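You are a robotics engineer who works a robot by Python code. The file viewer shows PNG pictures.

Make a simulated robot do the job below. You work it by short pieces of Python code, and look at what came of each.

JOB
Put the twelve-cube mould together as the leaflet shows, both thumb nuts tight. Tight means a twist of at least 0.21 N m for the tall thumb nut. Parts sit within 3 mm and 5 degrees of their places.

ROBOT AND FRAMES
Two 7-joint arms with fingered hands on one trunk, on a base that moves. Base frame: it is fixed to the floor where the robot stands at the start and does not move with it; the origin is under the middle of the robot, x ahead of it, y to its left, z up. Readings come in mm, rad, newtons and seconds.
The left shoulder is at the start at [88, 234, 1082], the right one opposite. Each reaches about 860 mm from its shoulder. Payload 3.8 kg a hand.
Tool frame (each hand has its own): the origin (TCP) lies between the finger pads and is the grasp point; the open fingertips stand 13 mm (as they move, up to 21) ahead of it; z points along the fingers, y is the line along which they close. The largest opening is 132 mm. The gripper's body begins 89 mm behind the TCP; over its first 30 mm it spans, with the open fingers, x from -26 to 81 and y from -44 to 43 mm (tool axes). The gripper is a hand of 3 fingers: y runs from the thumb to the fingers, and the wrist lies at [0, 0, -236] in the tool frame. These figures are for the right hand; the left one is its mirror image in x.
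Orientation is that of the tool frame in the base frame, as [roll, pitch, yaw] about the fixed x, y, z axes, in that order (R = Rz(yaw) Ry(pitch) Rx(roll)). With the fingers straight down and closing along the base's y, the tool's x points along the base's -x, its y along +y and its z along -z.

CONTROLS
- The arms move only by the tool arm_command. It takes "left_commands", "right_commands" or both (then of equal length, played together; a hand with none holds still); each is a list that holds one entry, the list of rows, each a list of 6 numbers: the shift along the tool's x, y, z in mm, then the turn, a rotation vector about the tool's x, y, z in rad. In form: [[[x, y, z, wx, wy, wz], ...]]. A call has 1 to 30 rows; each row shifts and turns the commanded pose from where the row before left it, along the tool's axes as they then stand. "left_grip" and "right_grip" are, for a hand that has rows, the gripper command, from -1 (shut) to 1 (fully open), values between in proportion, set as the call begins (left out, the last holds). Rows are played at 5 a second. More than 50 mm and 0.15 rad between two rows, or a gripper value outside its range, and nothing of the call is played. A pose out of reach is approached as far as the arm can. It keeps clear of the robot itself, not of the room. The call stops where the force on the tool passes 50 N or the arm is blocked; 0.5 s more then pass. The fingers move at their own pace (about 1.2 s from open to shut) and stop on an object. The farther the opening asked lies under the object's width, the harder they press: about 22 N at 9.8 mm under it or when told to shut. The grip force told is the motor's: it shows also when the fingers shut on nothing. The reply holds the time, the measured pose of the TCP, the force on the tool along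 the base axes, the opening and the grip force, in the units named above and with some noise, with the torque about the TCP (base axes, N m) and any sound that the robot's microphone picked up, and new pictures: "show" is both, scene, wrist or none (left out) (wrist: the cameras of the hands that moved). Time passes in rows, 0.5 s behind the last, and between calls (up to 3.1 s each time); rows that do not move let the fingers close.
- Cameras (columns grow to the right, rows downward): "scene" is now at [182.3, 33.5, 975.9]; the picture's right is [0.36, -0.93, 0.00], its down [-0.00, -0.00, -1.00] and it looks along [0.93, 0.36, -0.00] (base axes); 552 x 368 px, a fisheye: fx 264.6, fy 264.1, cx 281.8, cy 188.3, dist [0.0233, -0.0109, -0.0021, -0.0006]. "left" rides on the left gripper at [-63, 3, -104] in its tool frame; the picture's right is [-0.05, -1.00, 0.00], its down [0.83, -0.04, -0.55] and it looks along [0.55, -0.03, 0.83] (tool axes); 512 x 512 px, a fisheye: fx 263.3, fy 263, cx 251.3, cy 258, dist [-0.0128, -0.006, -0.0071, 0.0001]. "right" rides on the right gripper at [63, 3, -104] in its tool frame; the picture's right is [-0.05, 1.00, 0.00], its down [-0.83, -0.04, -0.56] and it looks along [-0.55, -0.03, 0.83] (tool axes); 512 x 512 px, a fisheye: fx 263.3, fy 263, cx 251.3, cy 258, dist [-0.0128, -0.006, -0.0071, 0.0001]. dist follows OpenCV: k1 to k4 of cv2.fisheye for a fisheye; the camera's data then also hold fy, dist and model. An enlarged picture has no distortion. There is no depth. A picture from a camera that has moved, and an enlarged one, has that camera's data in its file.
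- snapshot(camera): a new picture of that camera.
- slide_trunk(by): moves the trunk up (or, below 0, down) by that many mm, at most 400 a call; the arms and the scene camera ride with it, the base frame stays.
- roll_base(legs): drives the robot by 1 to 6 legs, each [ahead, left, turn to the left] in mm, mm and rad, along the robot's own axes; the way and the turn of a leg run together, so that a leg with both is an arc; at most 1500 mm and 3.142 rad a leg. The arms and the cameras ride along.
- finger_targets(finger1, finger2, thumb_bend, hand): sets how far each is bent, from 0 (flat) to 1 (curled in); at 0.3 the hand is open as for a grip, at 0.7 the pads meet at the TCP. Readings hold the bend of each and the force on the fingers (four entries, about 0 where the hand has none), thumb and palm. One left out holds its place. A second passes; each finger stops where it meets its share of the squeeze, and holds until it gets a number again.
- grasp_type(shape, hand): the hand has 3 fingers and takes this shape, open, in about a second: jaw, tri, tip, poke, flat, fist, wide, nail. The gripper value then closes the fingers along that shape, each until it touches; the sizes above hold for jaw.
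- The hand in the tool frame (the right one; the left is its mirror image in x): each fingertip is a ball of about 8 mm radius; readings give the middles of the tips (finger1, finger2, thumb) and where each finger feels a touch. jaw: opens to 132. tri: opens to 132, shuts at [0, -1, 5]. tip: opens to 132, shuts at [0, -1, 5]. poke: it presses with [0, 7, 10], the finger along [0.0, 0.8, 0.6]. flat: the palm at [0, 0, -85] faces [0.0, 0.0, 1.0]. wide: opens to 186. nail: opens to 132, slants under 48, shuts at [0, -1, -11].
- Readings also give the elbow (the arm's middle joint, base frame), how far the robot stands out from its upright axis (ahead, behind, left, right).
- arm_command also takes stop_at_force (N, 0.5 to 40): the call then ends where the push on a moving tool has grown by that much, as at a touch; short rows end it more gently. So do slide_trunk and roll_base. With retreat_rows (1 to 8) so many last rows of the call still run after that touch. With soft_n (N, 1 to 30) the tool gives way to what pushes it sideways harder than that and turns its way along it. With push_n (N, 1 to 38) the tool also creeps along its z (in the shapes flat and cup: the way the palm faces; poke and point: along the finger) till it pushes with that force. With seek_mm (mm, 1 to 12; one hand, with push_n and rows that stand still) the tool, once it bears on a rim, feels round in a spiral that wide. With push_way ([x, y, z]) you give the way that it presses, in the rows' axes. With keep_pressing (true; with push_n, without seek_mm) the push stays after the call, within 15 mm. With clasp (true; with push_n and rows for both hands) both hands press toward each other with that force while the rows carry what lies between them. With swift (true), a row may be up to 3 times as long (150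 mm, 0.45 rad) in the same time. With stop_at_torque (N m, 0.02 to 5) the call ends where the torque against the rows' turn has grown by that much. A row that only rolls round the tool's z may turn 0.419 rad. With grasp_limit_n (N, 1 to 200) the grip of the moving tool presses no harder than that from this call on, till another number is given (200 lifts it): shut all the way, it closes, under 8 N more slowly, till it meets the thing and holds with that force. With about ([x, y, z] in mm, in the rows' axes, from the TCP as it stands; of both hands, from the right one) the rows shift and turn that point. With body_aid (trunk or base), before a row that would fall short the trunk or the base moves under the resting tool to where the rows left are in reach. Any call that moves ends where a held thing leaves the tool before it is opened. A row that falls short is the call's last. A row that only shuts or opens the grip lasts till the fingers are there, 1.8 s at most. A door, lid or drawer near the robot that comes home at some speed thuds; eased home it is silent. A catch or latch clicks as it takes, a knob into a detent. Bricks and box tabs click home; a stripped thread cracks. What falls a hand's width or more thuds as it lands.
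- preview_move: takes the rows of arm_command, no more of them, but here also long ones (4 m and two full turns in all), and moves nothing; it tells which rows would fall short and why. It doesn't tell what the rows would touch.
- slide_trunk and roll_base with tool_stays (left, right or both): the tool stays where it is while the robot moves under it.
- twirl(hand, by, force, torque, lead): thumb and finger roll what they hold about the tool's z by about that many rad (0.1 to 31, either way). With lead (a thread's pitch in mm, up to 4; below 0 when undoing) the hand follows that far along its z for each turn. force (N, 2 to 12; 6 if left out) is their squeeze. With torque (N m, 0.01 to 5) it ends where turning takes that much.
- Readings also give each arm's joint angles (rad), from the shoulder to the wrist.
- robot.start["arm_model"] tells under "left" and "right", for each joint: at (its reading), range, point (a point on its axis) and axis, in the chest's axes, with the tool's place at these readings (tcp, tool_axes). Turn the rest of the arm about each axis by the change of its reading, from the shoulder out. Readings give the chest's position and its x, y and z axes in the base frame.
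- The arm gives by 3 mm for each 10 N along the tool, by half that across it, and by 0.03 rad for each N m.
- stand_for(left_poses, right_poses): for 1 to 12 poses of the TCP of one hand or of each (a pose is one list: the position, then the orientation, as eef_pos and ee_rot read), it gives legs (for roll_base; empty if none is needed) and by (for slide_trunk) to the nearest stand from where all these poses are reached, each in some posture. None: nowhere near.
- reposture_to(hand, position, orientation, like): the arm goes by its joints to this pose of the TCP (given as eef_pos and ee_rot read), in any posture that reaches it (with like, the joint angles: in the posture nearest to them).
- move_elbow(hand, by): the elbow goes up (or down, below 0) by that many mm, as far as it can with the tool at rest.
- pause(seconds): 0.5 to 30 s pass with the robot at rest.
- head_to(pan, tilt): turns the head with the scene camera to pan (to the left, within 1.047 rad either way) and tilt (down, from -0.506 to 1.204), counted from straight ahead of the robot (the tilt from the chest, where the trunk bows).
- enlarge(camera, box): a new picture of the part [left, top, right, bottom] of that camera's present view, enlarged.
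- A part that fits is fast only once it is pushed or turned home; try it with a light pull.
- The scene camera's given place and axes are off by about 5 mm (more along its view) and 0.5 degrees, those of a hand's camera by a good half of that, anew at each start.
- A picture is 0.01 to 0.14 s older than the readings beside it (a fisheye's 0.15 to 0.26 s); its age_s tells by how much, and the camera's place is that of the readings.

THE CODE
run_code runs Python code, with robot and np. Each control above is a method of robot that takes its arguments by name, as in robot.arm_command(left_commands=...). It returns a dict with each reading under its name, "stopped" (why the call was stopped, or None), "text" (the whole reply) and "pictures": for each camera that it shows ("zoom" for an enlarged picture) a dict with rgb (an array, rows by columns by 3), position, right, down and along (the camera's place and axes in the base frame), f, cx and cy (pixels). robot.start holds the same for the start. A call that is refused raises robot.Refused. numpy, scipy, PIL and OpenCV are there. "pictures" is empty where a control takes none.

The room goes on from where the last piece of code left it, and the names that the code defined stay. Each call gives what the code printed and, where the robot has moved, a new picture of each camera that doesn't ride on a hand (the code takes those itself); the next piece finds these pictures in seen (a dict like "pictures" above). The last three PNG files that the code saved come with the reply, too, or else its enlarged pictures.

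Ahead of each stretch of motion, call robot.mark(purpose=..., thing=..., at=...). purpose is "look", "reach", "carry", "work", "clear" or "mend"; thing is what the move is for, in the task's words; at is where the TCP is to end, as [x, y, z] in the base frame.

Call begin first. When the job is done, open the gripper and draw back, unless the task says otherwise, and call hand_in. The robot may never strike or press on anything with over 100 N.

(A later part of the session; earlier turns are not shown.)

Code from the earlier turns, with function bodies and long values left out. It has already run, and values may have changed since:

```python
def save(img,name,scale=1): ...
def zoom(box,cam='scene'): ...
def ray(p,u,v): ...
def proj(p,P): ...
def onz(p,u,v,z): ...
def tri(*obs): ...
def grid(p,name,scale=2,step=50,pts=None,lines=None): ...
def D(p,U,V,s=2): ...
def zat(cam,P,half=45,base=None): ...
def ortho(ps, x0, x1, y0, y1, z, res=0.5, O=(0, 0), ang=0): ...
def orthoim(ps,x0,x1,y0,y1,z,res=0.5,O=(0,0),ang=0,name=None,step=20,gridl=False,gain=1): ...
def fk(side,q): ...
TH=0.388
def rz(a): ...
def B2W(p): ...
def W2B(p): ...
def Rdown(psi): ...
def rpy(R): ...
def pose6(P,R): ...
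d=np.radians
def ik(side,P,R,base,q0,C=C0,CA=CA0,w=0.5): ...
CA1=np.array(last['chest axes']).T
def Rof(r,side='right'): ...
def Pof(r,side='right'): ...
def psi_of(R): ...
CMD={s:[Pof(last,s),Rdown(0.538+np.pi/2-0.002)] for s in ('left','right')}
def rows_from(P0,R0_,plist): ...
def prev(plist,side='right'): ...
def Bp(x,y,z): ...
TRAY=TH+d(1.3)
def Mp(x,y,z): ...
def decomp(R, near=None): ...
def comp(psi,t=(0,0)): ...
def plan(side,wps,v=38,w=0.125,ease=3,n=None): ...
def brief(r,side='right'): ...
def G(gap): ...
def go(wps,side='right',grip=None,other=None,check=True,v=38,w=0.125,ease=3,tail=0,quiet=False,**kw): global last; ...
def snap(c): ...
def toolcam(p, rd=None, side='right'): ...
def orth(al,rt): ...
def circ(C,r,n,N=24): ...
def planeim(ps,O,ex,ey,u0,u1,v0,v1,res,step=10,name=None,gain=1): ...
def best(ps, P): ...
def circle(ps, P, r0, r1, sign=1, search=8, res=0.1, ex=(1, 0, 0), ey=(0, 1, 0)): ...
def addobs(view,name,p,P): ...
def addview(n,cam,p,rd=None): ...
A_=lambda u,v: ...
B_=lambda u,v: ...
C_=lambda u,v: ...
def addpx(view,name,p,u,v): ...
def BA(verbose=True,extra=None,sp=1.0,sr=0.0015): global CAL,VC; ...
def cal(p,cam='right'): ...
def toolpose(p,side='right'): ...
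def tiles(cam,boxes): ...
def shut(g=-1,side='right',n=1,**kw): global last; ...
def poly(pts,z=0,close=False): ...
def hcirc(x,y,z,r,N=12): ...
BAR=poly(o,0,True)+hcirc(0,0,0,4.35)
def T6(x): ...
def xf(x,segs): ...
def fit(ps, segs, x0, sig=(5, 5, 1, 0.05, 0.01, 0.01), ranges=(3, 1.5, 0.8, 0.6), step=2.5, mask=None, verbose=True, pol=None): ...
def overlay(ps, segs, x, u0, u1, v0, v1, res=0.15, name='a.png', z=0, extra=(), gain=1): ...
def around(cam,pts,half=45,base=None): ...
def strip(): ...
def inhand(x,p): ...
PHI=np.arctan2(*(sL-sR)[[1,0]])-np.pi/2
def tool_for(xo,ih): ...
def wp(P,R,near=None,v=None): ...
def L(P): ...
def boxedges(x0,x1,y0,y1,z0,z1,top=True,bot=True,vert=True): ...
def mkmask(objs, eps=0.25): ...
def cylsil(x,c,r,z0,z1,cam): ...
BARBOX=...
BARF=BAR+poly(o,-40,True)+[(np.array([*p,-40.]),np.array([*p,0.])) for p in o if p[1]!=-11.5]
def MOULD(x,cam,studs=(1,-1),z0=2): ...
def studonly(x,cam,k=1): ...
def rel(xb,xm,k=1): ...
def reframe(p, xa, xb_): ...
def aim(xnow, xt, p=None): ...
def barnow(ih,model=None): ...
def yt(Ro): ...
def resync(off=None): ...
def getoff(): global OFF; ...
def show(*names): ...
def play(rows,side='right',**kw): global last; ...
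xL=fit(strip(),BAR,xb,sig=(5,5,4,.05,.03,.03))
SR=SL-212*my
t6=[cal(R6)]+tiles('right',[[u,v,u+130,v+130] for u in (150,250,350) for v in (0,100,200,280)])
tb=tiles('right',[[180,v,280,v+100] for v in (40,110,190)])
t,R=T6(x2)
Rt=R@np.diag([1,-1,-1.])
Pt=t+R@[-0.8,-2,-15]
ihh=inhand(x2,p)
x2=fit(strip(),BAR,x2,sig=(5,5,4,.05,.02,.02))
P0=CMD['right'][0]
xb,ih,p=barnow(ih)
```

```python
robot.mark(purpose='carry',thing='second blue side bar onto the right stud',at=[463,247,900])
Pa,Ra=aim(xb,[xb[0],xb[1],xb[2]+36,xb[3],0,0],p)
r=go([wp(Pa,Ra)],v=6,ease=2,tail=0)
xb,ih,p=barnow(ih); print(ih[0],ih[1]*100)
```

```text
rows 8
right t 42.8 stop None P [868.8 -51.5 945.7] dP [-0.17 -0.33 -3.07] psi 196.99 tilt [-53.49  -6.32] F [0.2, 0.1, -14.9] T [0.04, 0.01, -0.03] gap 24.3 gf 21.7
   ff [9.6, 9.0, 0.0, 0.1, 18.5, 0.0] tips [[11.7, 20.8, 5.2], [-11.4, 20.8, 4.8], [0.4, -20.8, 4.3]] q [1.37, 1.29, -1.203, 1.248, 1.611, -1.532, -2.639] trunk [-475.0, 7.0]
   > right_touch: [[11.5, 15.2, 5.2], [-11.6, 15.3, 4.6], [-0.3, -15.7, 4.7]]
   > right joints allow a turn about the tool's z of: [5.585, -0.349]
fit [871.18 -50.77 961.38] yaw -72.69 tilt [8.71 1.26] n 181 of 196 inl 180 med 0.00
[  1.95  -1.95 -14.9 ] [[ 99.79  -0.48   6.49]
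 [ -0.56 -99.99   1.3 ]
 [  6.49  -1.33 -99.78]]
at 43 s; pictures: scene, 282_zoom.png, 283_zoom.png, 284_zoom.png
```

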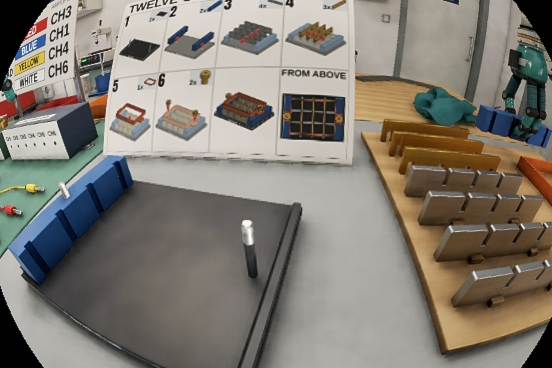

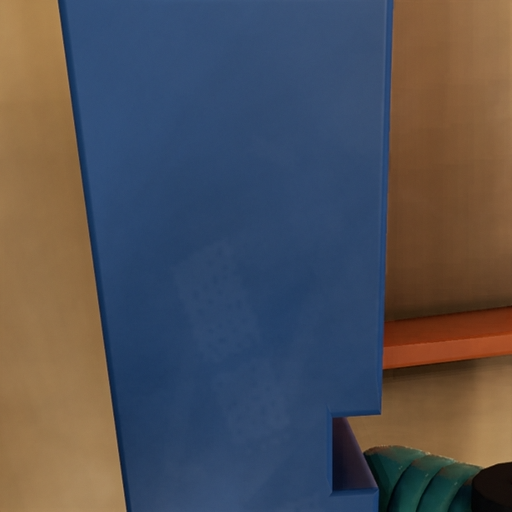

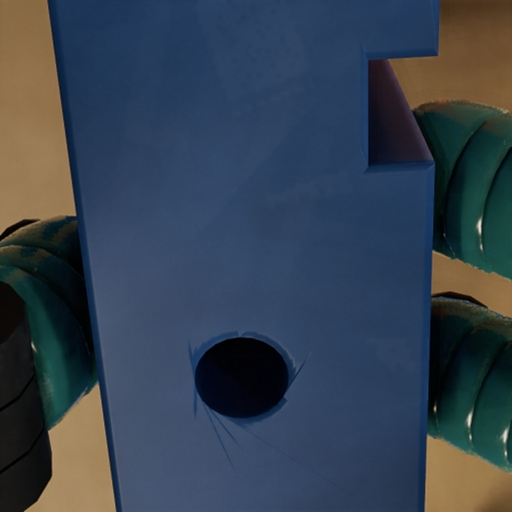

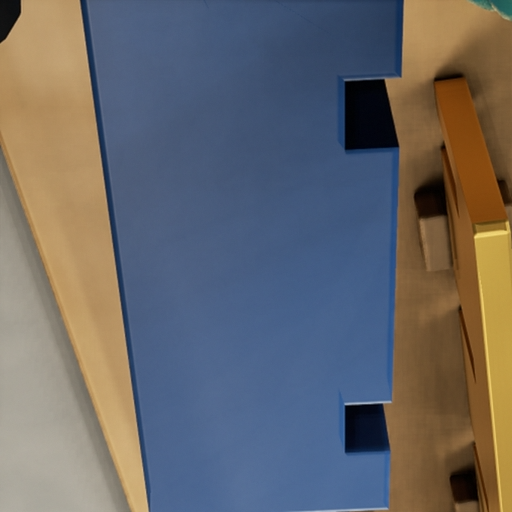

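```python
getoff(); print(OFF[0])
def owp(xo,ih,near,v=None):
    P,R=tool_for(xo,ih); return wp(P-OFF[0],OFF[1].T@R,near,v)
y0=xb[3]; y1=PHI-np.pi
W_=[owp(list(Bp(745,-335,973))+[y0+(y1-y0)*.13],ih,d(185)),owp(list(Bp(630,-170,981))+[y0+(y1-y0)*.55],ih,d(145)),owp(list(Bp(545,-5,984))+[y0+(y1-y0)*.92],ih,d(112)),owp([SR[0],SR[1],SR[2]+51,y1],ih,d(104))]
r=go(W_,v=21,w=0.085,ease=4)
R6=snap('right'); grid(R6,'a.png'); grid(snap('left'),'b.png')
if r['stopped'] is None:
    xb,ih,R6=barnow(ih); print(ih[0],ih[1]*100)
```

```text
[-0.15  0.84 -2.36]
rows 29
right t 49.1 stop None P [463.3 248.9 968. ] dP [-0.69  1.21 -0.89] psi 104.17 tilt [-2.97 59.07] F [0.1, 0.4, -16.0] T [0.01, -0.01, 0.03] gap 24.1 gf 21.9
   ff [9.7, 9.0, 0.0, 0.0, 18.4, 0.0] tips [[12.0, 19.3, 6.2], [-11.4, 20.8, 4.8], [0.4, -20.8, 4.3]] q [1.674, 0.621, -1.26, 1.977, 1.656, -1.531, 0.417] trunk [-475.0, 7.0]
   > right_touch: [[10.6, 14.9, 5.3], [-11.5, 14.9, 5.0], [-0.5, -15.1, 3.6]]
   > right joints allow a turn about the tool's z of: [2.618, -3.316]
fit [461.77 246.94 980.5 ] yaw -165.26 tilt [ 17.55 -79.41] n 178 of 196 inl 176 med 0.00
[  3.24  -2.04 -12.76] [[ 99.    -0.84  14.11]
 [ -1.05 -99.98   1.39]
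 [ 14.09  -1.52 -98.99]]
at 49 s; pictures: scene, a.png, b.png
```

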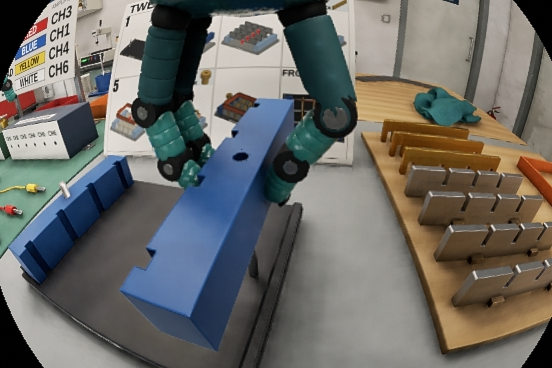

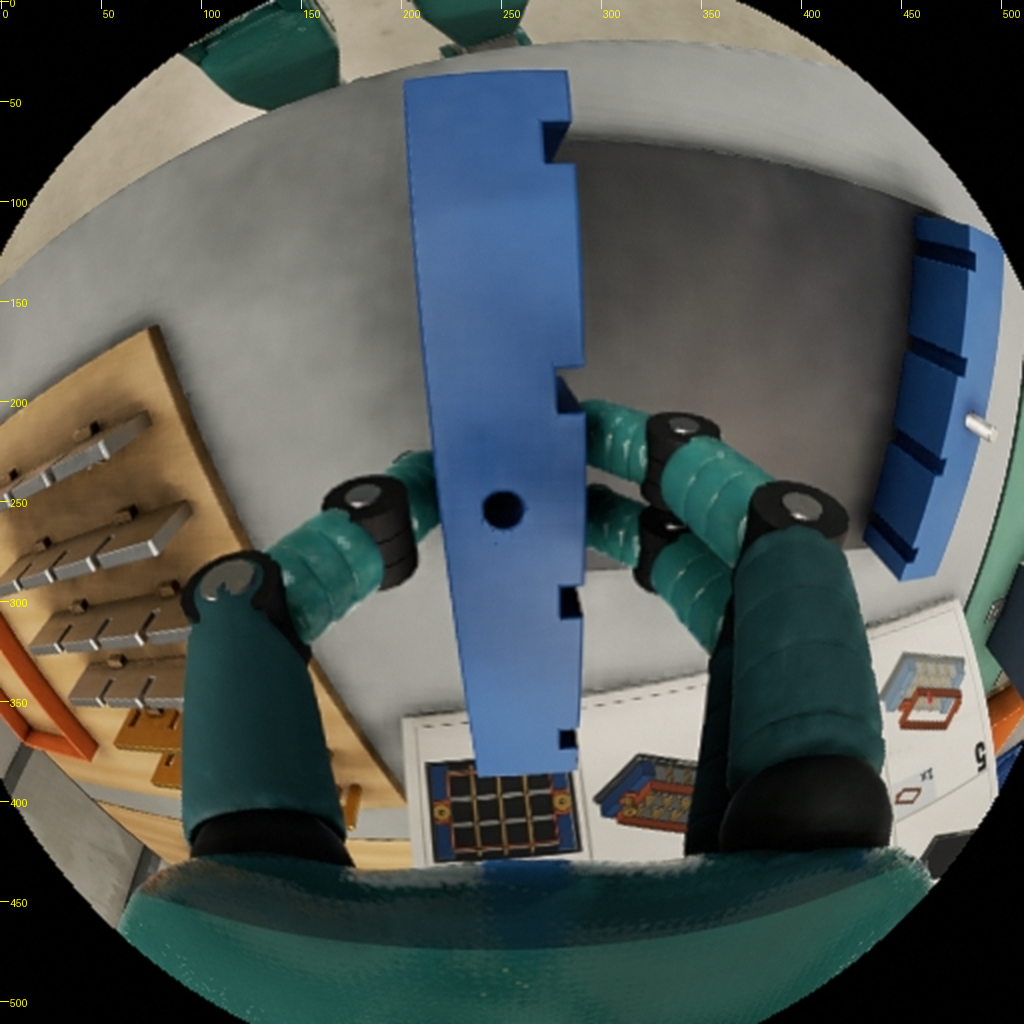

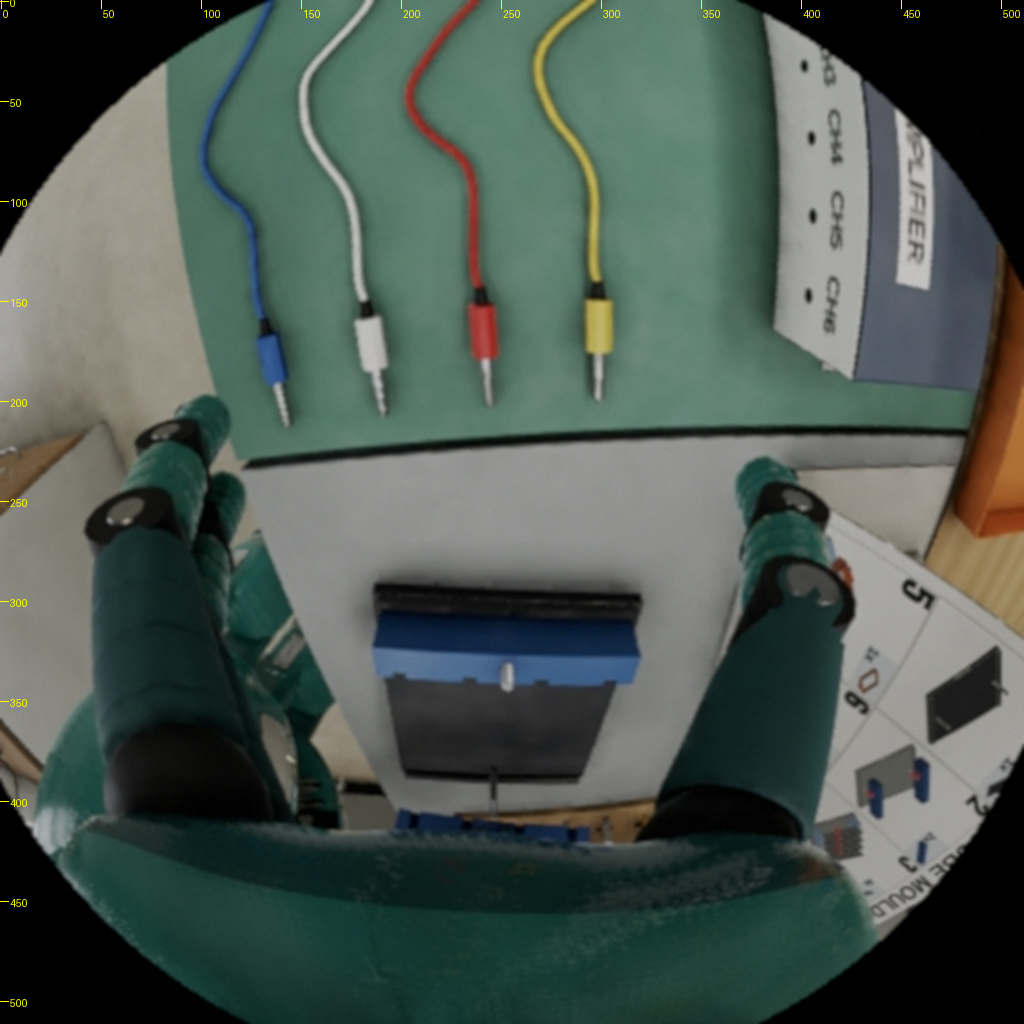

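```python
Sc=cal(snap('scene'),'scene')
ts=tiles('scene',[[u,v,u+110,v+110] for u,v in ((110,255),(180,255),(130,170),(200,170),(215,85),(0,190),(30,150))]+[[215,215,295,295]])
xbs=fit(ts,BARF,xb,sig=(3,3,3,.01,.02,.02),mask=mkmask([(xb,BARBOX)]))
xLs=fit(ts,BARF,xL,sig=(3,3,3,.01,.01,.01),mask=mkmask([(xL,BARBOX)]),ranges=(4,2,1,.6))
tr=tiles('right',[[415,v,512,v+97] for v in (90,150,205)])
xLr=fit(tr,BARF,xL,sig=(3,3,3,.01,.01,.01),mask=mkmask([(xL,BARBOX)]),ranges=(4,2,1,.6))
ta,Ra=T6(xbs); tb_,Rb=T6(xb); print('left bar via scene',tb_+Rb@Ra.T@(xLs[:3]-ta),'right cam',xLr[:3])
pz=reframe(ts[-1],xbs,xb); grid(pz,'a.png',lines=xf(xb,BARF),pts=[[SR[0],SR[1],xLr[2]-40]])
tl=tiles('left',[[205,350,290,435]]); grid(tl[0],'b.png',pts=[[SR[0],SR[1],874],SR],lines=xf(xb,BARF))
grid(tr[1],'c.png',lines=xf(xLr,BARF))
```

```text
fit [460.3  245.99 982.62] yaw -165.30 tilt [ 17.61 -81.49] n 322 of 572 inl 292 med 0.05
fit [410.77 452.18 914.86] yaw 14.41 tilt [-2.56 -2.86] n 319 of 572 inl 301 med 0.04
fit [411.65 452.87 913.22] yaw 14.57 tilt [-1.04  2.38] n 190 of 572 inl 184 med 0.00
left bar via scene [411.95 453.08 912.82] right cam [411.65 452.87 913.22]
at 49 s; pictures: a.png, b.png, c.png
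```

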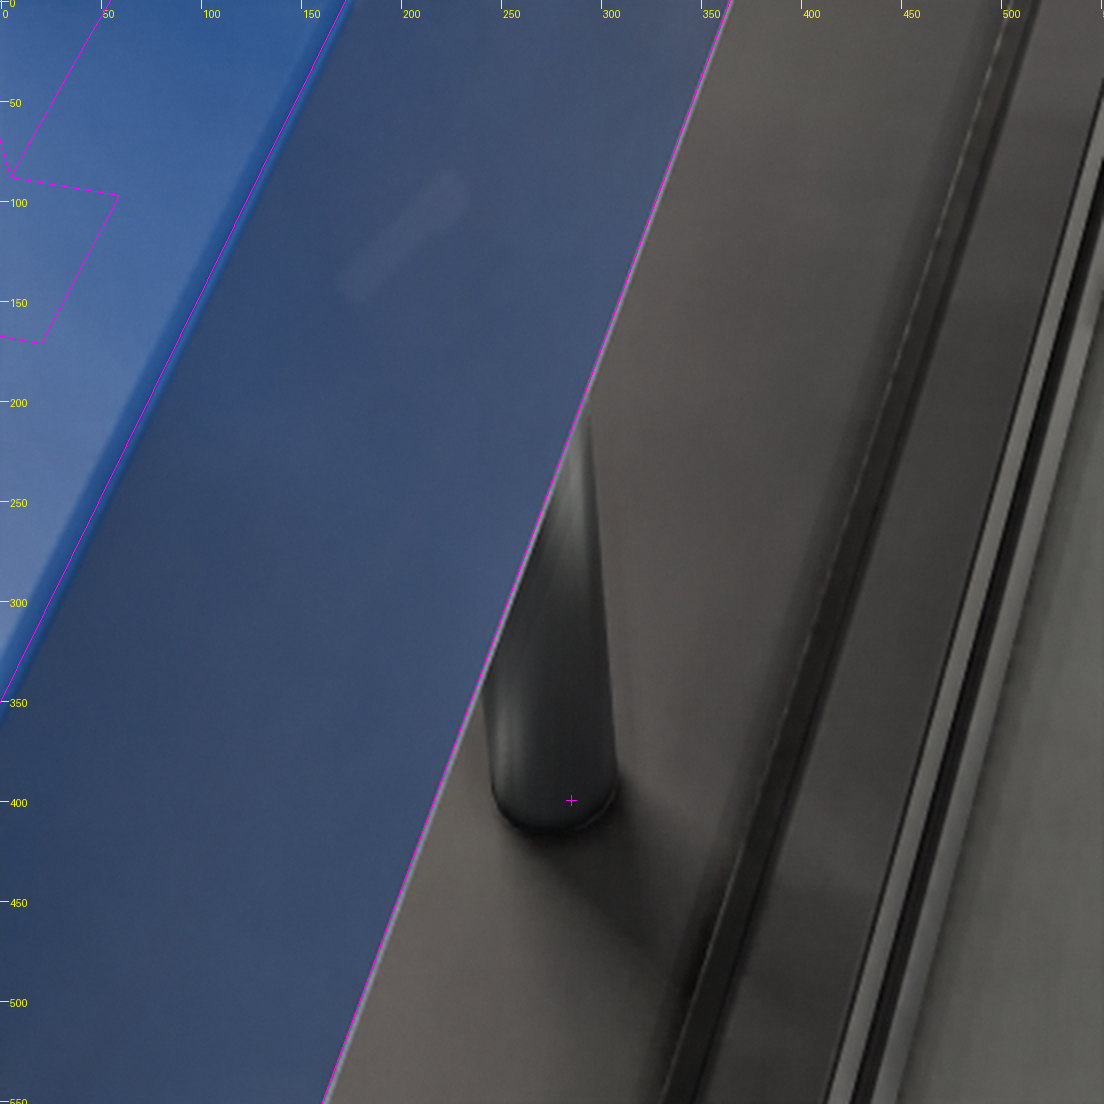

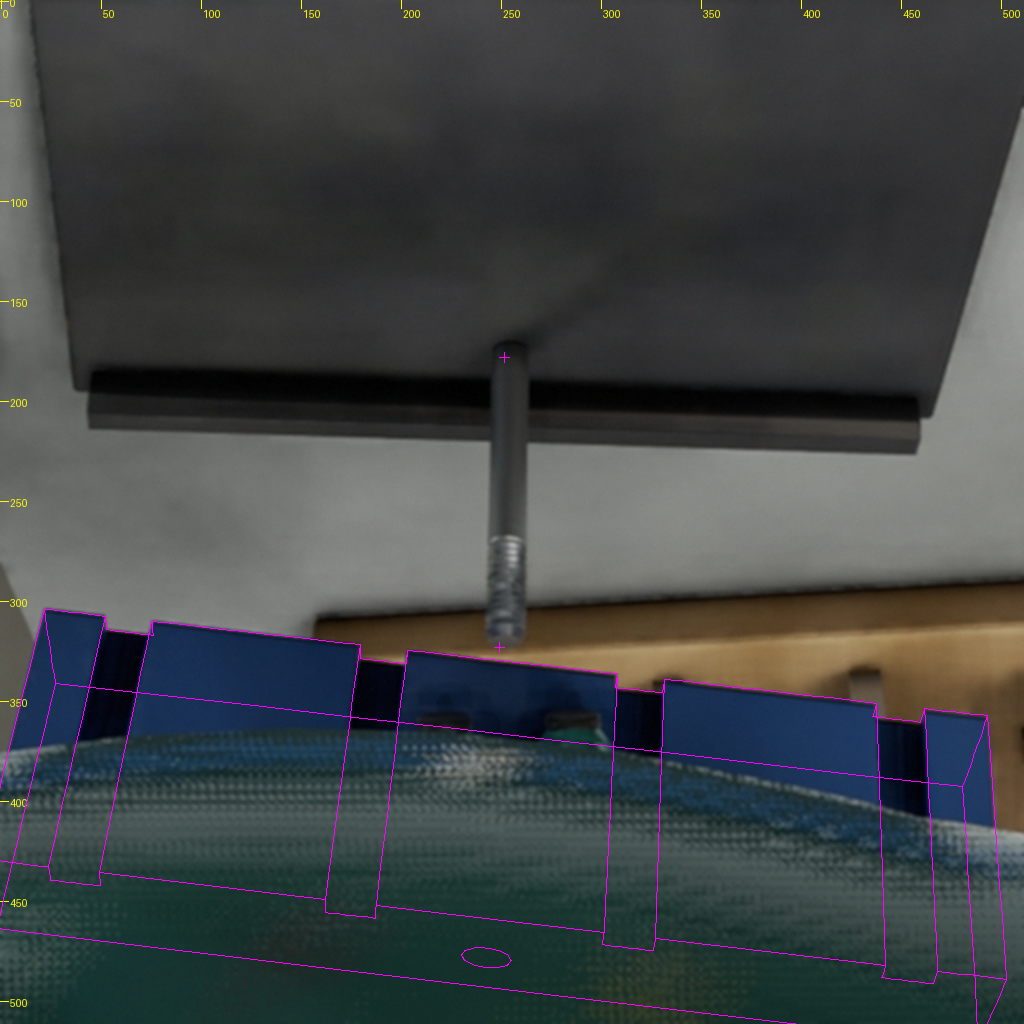

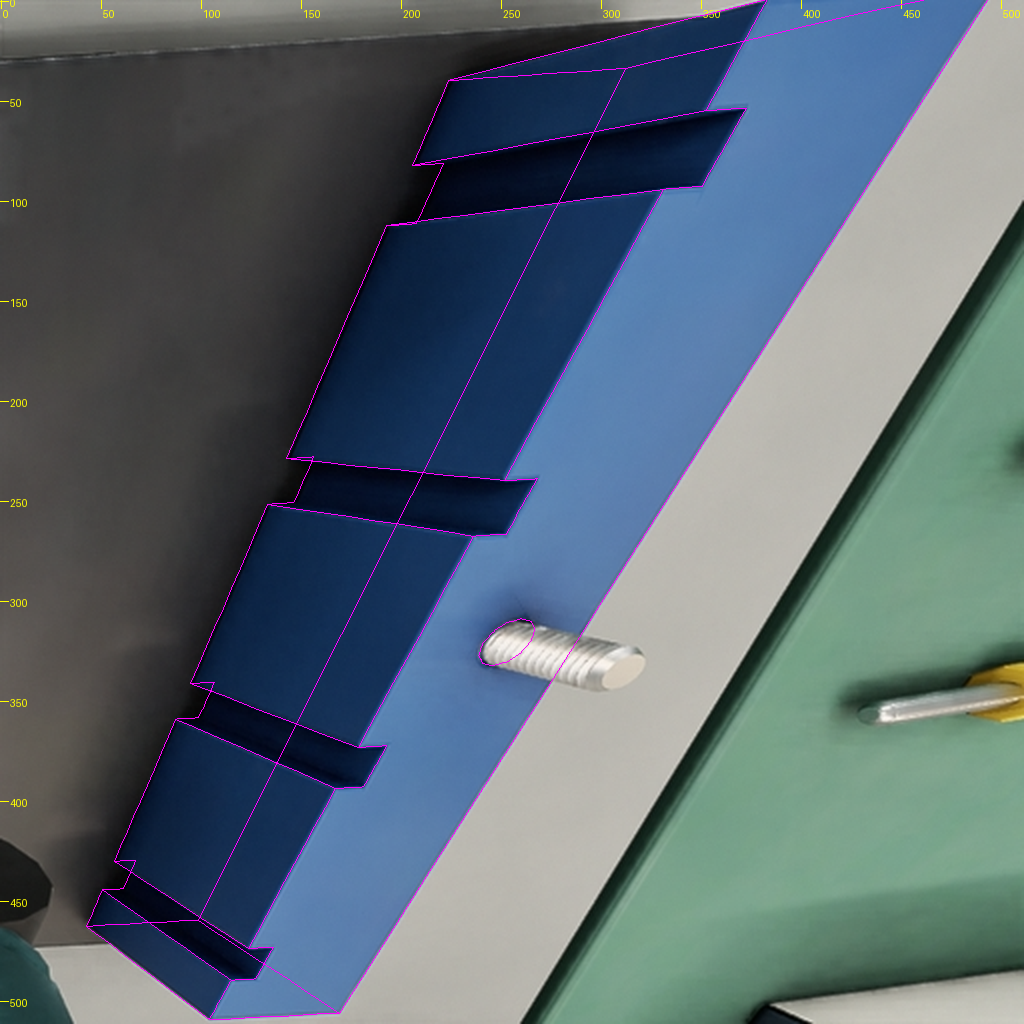

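```python
Xs,e=tri(D(pz,554,779),D(tl[0],511,352)); print(Xs,e, onz(*D(pz,554,779),873.0), np.linalg.norm(Xs[:2]-xLr[:2]))
dv=ray(*D(tl[0],505,635)); o_=tl[0]['position']; t=((Xs-o_)[:2]@dv[:2])/(dv[:2]@dv[:2]); print('top',o_+t*dv)
B0=onz(*D(pz,554,779),873.0)
SRn=np.array([(Xs[0]+B0[0])/2,(Xs[1]+B0[1])/2,930.3]); PHI=np.arctan2(*(xLr[:2]-SRn[:2])[::-1])-np.pi/2; print(SRn,np.degrees(PHI))
Pa,Ra=aim(xb,[SRn[0],SRn[1],SRn[2]+43.5,PHI-np.pi],R6)
pl,rows,_=plan('right',[wp(Pa,Ra)],v=5,w=0.03,ease=1); print(robot.preview_move(right_commands=[rows])['text'],len(rows))
```

```text
[464.21 247.92 873.41] [0.1 0.1] [464.34 248.09 873.  ] 211.577169569083
top [463.95 247.84 928.89]
[464.28 248.   930.3 ] 14.40762576232586
every row is in reach
right fingertips at the last pose, as now bent (base frame): [[448.0, 266.0, 957.0], [471.0, 272.0, 955.0], [470.0, 229.0, 957.0]] 4
at 49 s; pictures: scene
```

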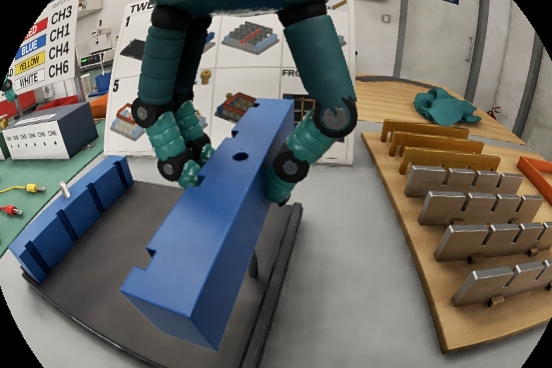

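```python
mx=np.array([np.cos(PHI),np.sin(PHI),0]); my=np.array([-np.sin(PHI),np.cos(PHI),0])
relR=SRn-xLr[:3]
tt=0.018*my
Pa,Ra=aim(xb,[SRn[0]+0.35*mx[0],SRn[1]+0.35*mx[1],SRn[2]+43.5,PHI-np.pi,tt[0],tt[1]],R6)
r=go([wp(Pa,Ra)],v=5,w=0.035,ease=1)
xb,ih,p=barnow(ih); print(ih[0],ih[1][0]*100)
tr=tiles('right',[[415,v,512,v+97] for v in (90,150,205)])
xLr2=fit(tr,BARF,xLr,sig=(3,3,3,.01,.01,.01),mask=mkmask([(xLr,BARBOX)]),ranges=(3,2,1,.6))
def carry_pt(P,xa,xb_):
    ta,Ra=T6(xa); tb_,Rb=T6(xb_); return tb_+Rb@Ra.T@(np.array(P)-ta)
S_=carry_pt(SRn,xLr,xLr2); S2_=SRn+xLr2[:3]-xLr[:3]
tb_,Rb=T6(xb); bot=tb_+Rb@[0,0,-40]
for s in (S_,S2_): print('rel',(bot-s)@mx,(bot-s)@my,bot[2]-s[2])
tl=tiles('left',[[205,350,290,435]]); grid(tl[0],'b.png',lines=xf(xb,BARF+hcirc(0,0,-40,4.3)))
```

```text
rows 4
right t 50.2 stop None P [465.2 248.8 961. ] dP [-0.39  0.25 -1.01] psi 103.83 tilt [-23.73 156.88] F [-0.2, -0.3, -14.3] T [0.01, -0.01, 0.0] gap 24.1 gf 21.9
   ff [9.6, 8.9, 0.0, 0.0, 18.6, 0.1] tips [[12.0, 19.3, 6.2], [-11.4, 20.8, 4.8], [0.4, -20.8, 4.3]] q [1.627, 0.632, -1.243, 1.918, 1.714, -1.517, 0.34] trunk [-475.0, 7.0]
   > right_touch: [[11.1, 14.9, 5.1], [-11.0, 15.2, 4.8], [-0.1, -14.5, 3.6]]
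   > right joints allow a turn about the tool's z of: [3.316, -3.316]
fit [464.54 246.72 973.82] yaw -165.70 tilt [-6.08 11.55] n 177 of 196 inl 174 med 0.00
[  3.22  -2.02 -12.69] [98.94 -0.91 14.48]
fit [411.63 452.27 913.16] yaw 14.42 tilt [0.2 1.8] n 436 of 572 inl 412 med 0.04
rel 0.16108891296639313 -0.8444142402565192 3.8102639224532595
rel -0.41248061144670795 -0.8614918535015131 3.587627841281119
at 50 s; pictures: scene, b.png
```

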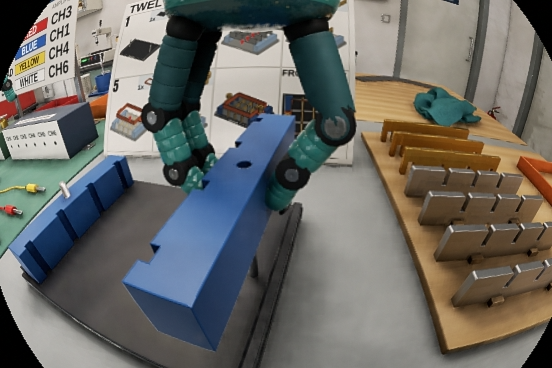

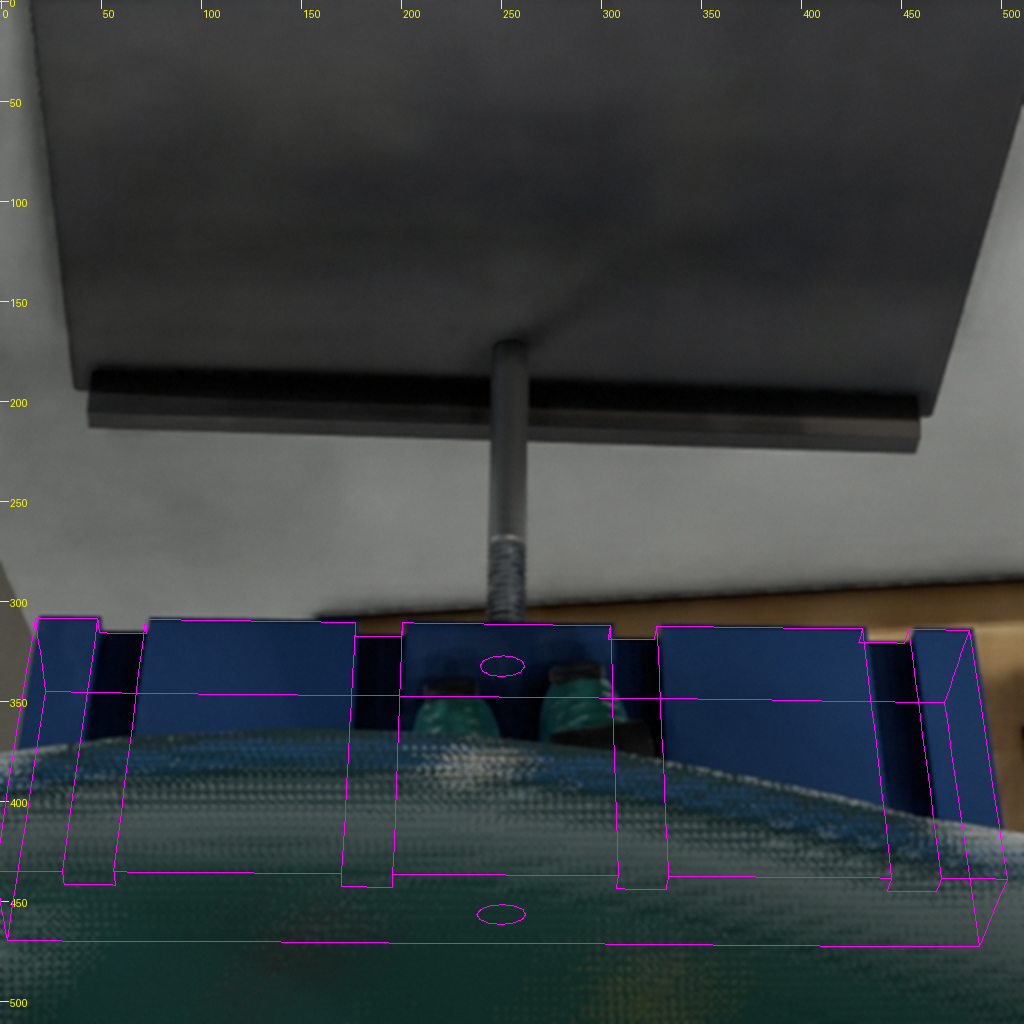

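```python
S_=(S_+S2_)/2
tt=0.004*my
Pa,Ra=aim(xb,[S_[0]+.2*mx[0],S_[1]+.2*mx[1],xb[2]-0.8,PHI-np.pi,tt[0],tt[1]],p)
rows=rows_from(*CMD['right'],[(Pa,Ra),(Pa-[0,0,1.5],Ra),(Pa-[0,0,4],Ra),(Pa-[0,0,7.5],Ra)]+[(Pa-[0,0,7.5+5*i],Ra) for i in range(1,12)])
getoff()
r=play(rows,stop_at_force=12)
xb,ih,p=barnow(ih); print(ih[0]); grid(p,'a.png')
z2=cal(zoom([120,180,308,368]),'scene'); grid(z2,'b.png')
```

```text
right t 53.7 stop None P [464.2 250.8 900.5] dP [-1.13  1.51  1.77] psi 103.72 tilt [-20.54 149.4 ] F [0.5, -0.7, -7.4] T [0.02, 0.0, 0.01] gap 23.9 gf 22.1
   ff [10.1, 9.3, 0.1, 0.1, 20.2, 0.1] tips [[12.3, 20.0, 5.1], [-11.4, 20.4, 5.1], [0.4, -20.8, 4.3]] q [1.531, 0.592, -1.33, 1.895, 1.581, -1.442, 0.325] trunk [-475.0, 7.0]
   > right_touch: [[11.7, 13.6, 4.9], [-12.2, 13.6, 3.9], [0.4, -16.1, 4.9]]
   > right joints allow a turn about the tool's z of: [2.618, -3.316]
fit [463.7  247.64 912.85] yaw -165.86 tilt [2.41 2.84] n 178 of 196 inl 177 med 0.01
[  3.31  -2.88 -12.31]
at 54 s; pictures: scene, a.png, b.png
```

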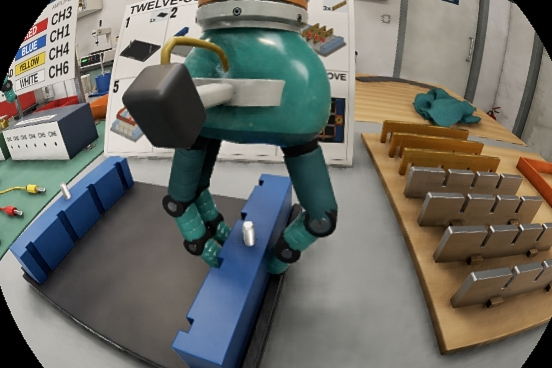

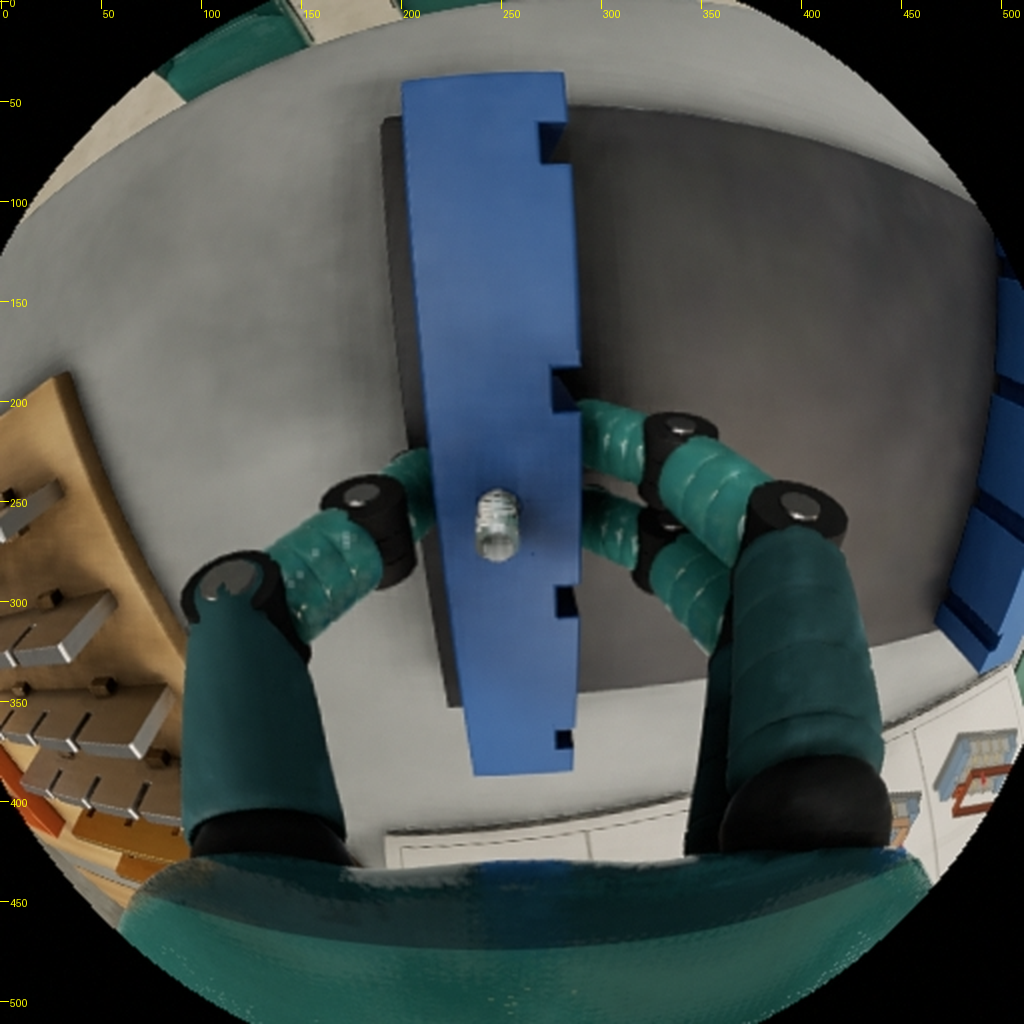

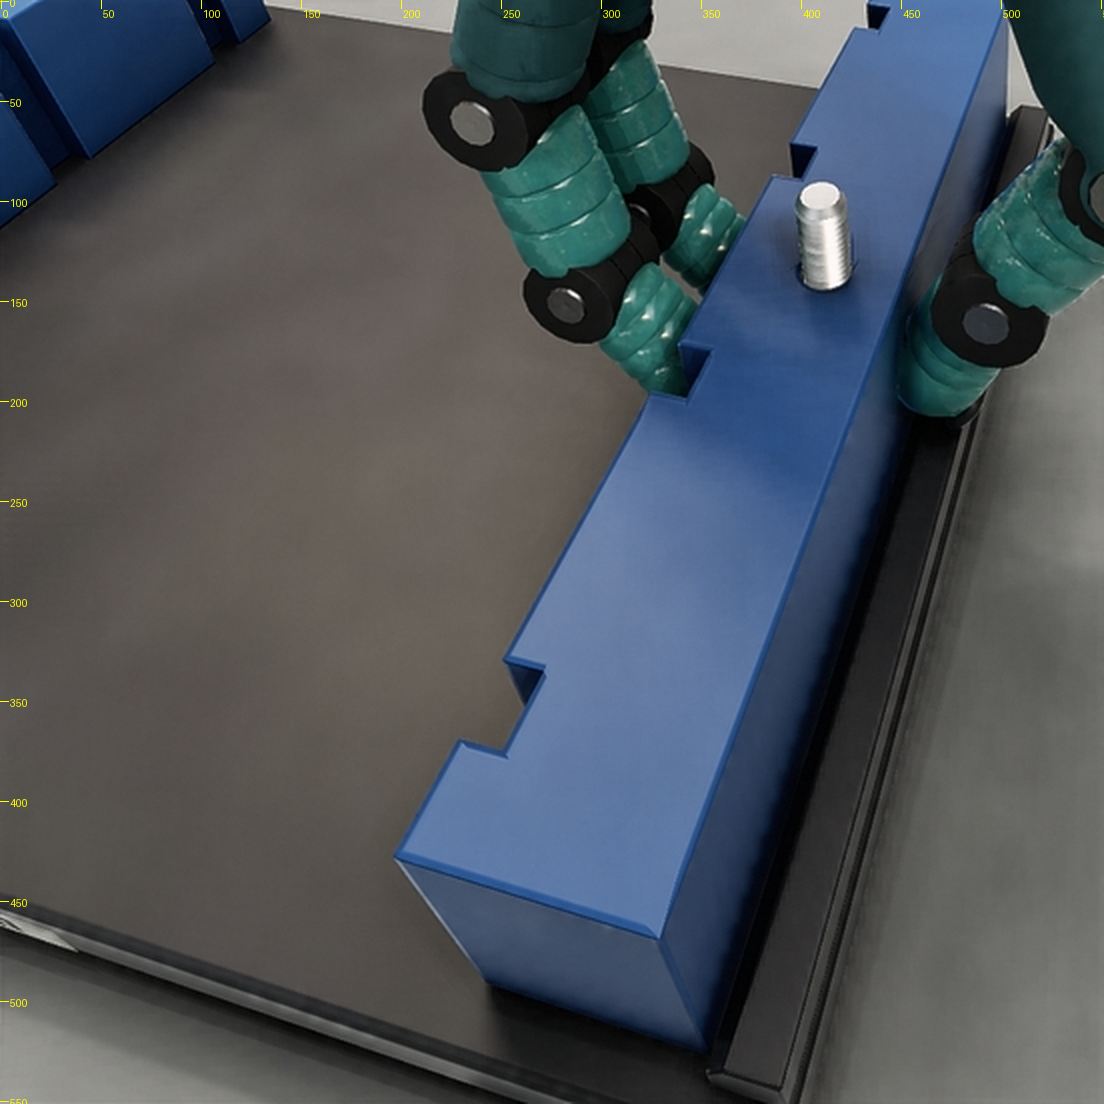

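```python
robot.mark(purpose='clear',thing='second blue side bar',at=L(CMD['right'][0]+[0,0,70]))
shut(G(48))
pR=snap('right'); xR=fit(strip(),BAR,xb,sig=(5,5,4,.05,.03,.03))
grid(cal(zoom([440,262,500,322]),'scene'),'a.png')
grid(cal(zoom([385,120,450,185]),'scene'),'b.png')
C1=np.array([-7.2,-0.6,1176.1])
poses2={'g1':(Bp(499,-203,897),TRAY),'g1u':(Bp(499,-203,960),TRAY),'b3':(Bp(801,-195,897),TRAY),'b3u':(Bp(801,-195,965),TRAY),'collar':(Bp(668,-463,885),TH+d(90)),'nut':(Bp(511,-495,895),TH+d(60)),
 'sL':(np.array([412,452,925.]),PHI+d(90)),'sLu':(np.array([412,452,985.]),PHI+d(90)),'sR':(np.array([464,248,925.]),PHI+d(90)),'gn':(Mp(-72,0,900),PHI),'gnu':(Mp(-72,0,960),PHI),'gf':(Mp(72,0,960),PHI)}
print(robot.stand_for(right_poses=[pose6(P,Rdown(a)) for P,a in poses2.values()])['text'])
for bx,by,h in [(150,15,0.538),(150,30,0.5)]:
    b=B2W([bx,by,0]); print(bx,by,h)
    for k,(P,a) in poses2.items():
        q,e,pts=ik('right',P,Rdown(a),(b[0],b[1],h),np.array([1.4,0.9,-1.2,1.5,1.6,-1.5,0.]),C1,CA1); print(k,q,round(e,1),'reach',round(np.linalg.norm(pts[5]-pts[1])),'elbow',pts[3].round(),'wrist',pts[5].round())
```

```text
right t 56.1 stop None P [464.2 250.5 900.8] dP [-1.13  1.21  2.07] psi 103.83 tilt [-21.08 150.33] F [0.3, -0.1, 0.0] T [0.02, 0.0, 0.03] gap 48.2 gf 0.1
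   ff [0.0, 0.1, 0.0, 0.0, 0.0, 0.0] tips [[11.8, 32.0, 6.1], [-12.0, 31.9, 4.3], [0.0, -32.9, 4.0]] q [1.531, 0.593, -1.328, 1.897, 1.583, -1.443, 0.325] trunk [-475.0, 6.0]
   > right joints allow a turn about the tool's z of: [2.618, -3.316]
fit [463.79 247.59 912.82] yaw -165.75 tilt [2.68 2.22] n 178 of 196 inl 176 med 0.00
legs: [[-75.0, 75.0, 0.0], [0.0, 0.0, 0.262]]
by: -100.0
150 15 0.538
g1 [ 1.17  1.48 -1.16  2.38  1.45 -1.37  1.33] 0.0 reach 285 elbow [ 180. -528. 1197.] wrist [ 313. -268. 1133.]
g1u [ 1.35  1.55 -1.14  2.4   1.66 -1.43  1.3 ] 0.0 reach 280 elbow [ 171. -528. 1236.] wrist [ 313. -268. 1196.]
b3 [ 1.46  0.85 -1.22  0.91  1.54 -1.48  0.49] 0.0 reach 583 elbow [ 325. -382. 1160.] wrist [ 612. -305. 1133.]
b3u [ 1.56  0.89 -1.2   0.93  1.57 -1.6   0.5 ] 0.0 reach 581 elbow [ 324. -385. 1194.] wrist [ 612. -305. 1201.]
collar [ 1.08  1.56 -1.18  1.38  1.73 -1.28 -1.35] 0.0 reach 516 elbow [ 153. -540. 1202.] wrist [ 441. -550. 1121.]
nut [ 1.19  2.04 -1.57  1.91  1.81 -0.99 -0.84] 0.0 reach 406 elbow [  27. -545. 1289.] wrist [ 281. -558. 1131.]
sL [ 1.78 -0.02 -1.27  0.93  1.52 -1.54  0.01] 0.0 reach 581 elbow [ 326.  -94. 1173.] wrist [ 435.  185. 1161.]
sLu [ 1.88  0.01 -1.22  0.94  1.58 -1.62  0.02] 0.0 reach 580 elbow [ 327.  -94. 1207.] wrist [ 435.  185. 1221.]
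sR [ 1.55  0.64 -1.25  1.92  1.49 -1.58  0.3 ] 0.0 reach 405 elbow [ 349. -315. 1162.] wrist [ 375.  -17. 1161.]
gn [ 1.53  0.24 -1.22  1.68  1.35 -1.66  2.  ] 0.0 reach 457 elbow [ 349. -194. 1117.] wrist [ 335.  104. 1136.]
gnu [ 1.71  0.3  -1.23  1.7   1.55 -1.62  2.03] 0.0 reach 453 elbow [ 357. -194. 1183.] wrist [ 335.  104. 1196.]
gf [ 1.71  0.36 -1.23  1.3   1.54 -1.61  1.56] 0.0 reach 530 elbow [ 359. -213. 1187.] wrist [ 473.   63. 1196.]
150 30 0.5
g1 [ 1.18  1.47 -1.16  2.35  1.46 -1.37  1.26] 0.0 reach 293 elbow [ 181. -527. 1197.] wrist [ 321. -271. 1133.]
g1u [ 1.35  1.55 -1.14  2.37  1.66 -1.43  1.24] 0.0 reach 288 elbow [ 172. -527. 1235.] wrist [ 321. -271. 1196.]
b3 [ 1.48  0.79 -1.23  0.83  1.54 -1.49  0.42] 0.0 reach 592 elbow [ 332. -365. 1160.] wrist [ 622. -296. 1133.]
b3u [ 1.58  0.84 -1.21  0.85  1.57 -1.6   0.43] 0.0 reach 589 elbow [ 332. -369. 1194.] wrist [ 622. -296. 1201.]
collar [ 1.11  1.5  -1.16  1.3   1.71 -1.32 -1.41] 0.0 reach 530 elbow [ 169. -533. 1192.] wrist [ 460. -548. 1121.]
nut [ 1.17  1.99 -1.52  1.85  1.83 -1.02 -0.88] 0.0 reach 421 elbow [  42. -548. 1281.] wrist [ 300. -562. 1131.]
sL [ 1.77 -0.01 -1.28  0.98  1.52 -1.54  0.01] 0.0 reach 575 elbow [ 327.  -96. 1172.] wrist [ 426.  186. 1161.]
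sLu [ 1.87  0.02 -1.22  0.98  1.58 -1.62  0.01] 0.0 reach 575 elbow [ 328.  -96. 1207.] wrist [ 426.  186. 1221.]
sR [ 1.55  0.65 -1.25  1.92  1.49 -1.57  0.26] 0.0 reach 404 elbow [ 349. -316. 1163.] wrist [ 374.  -18. 1161.]
gn [ 1.52  0.25 -1.22  1.71  1.35 -1.66  1.98] 0.0 reach 452 elbow [ 349. -196. 1116.] wrist [ 329.  102. 1136.]
gnu [ 1.71  0.31 -1.23  1.73  1.55 -1.62  2.01] 0.0 reach 448 elbow [ 357. -196. 1183.] wrist [ 329.  102. 1196.]
gf [ 1.71  0.36 -1.23  1.31  1.54 -1.61  1.54] 0.0 reach 528 elbow [ 359. -211. 1187.] wrist [ 469.   66. 1196.]
at 56 s; pictures: scene, a.png, b.png
```

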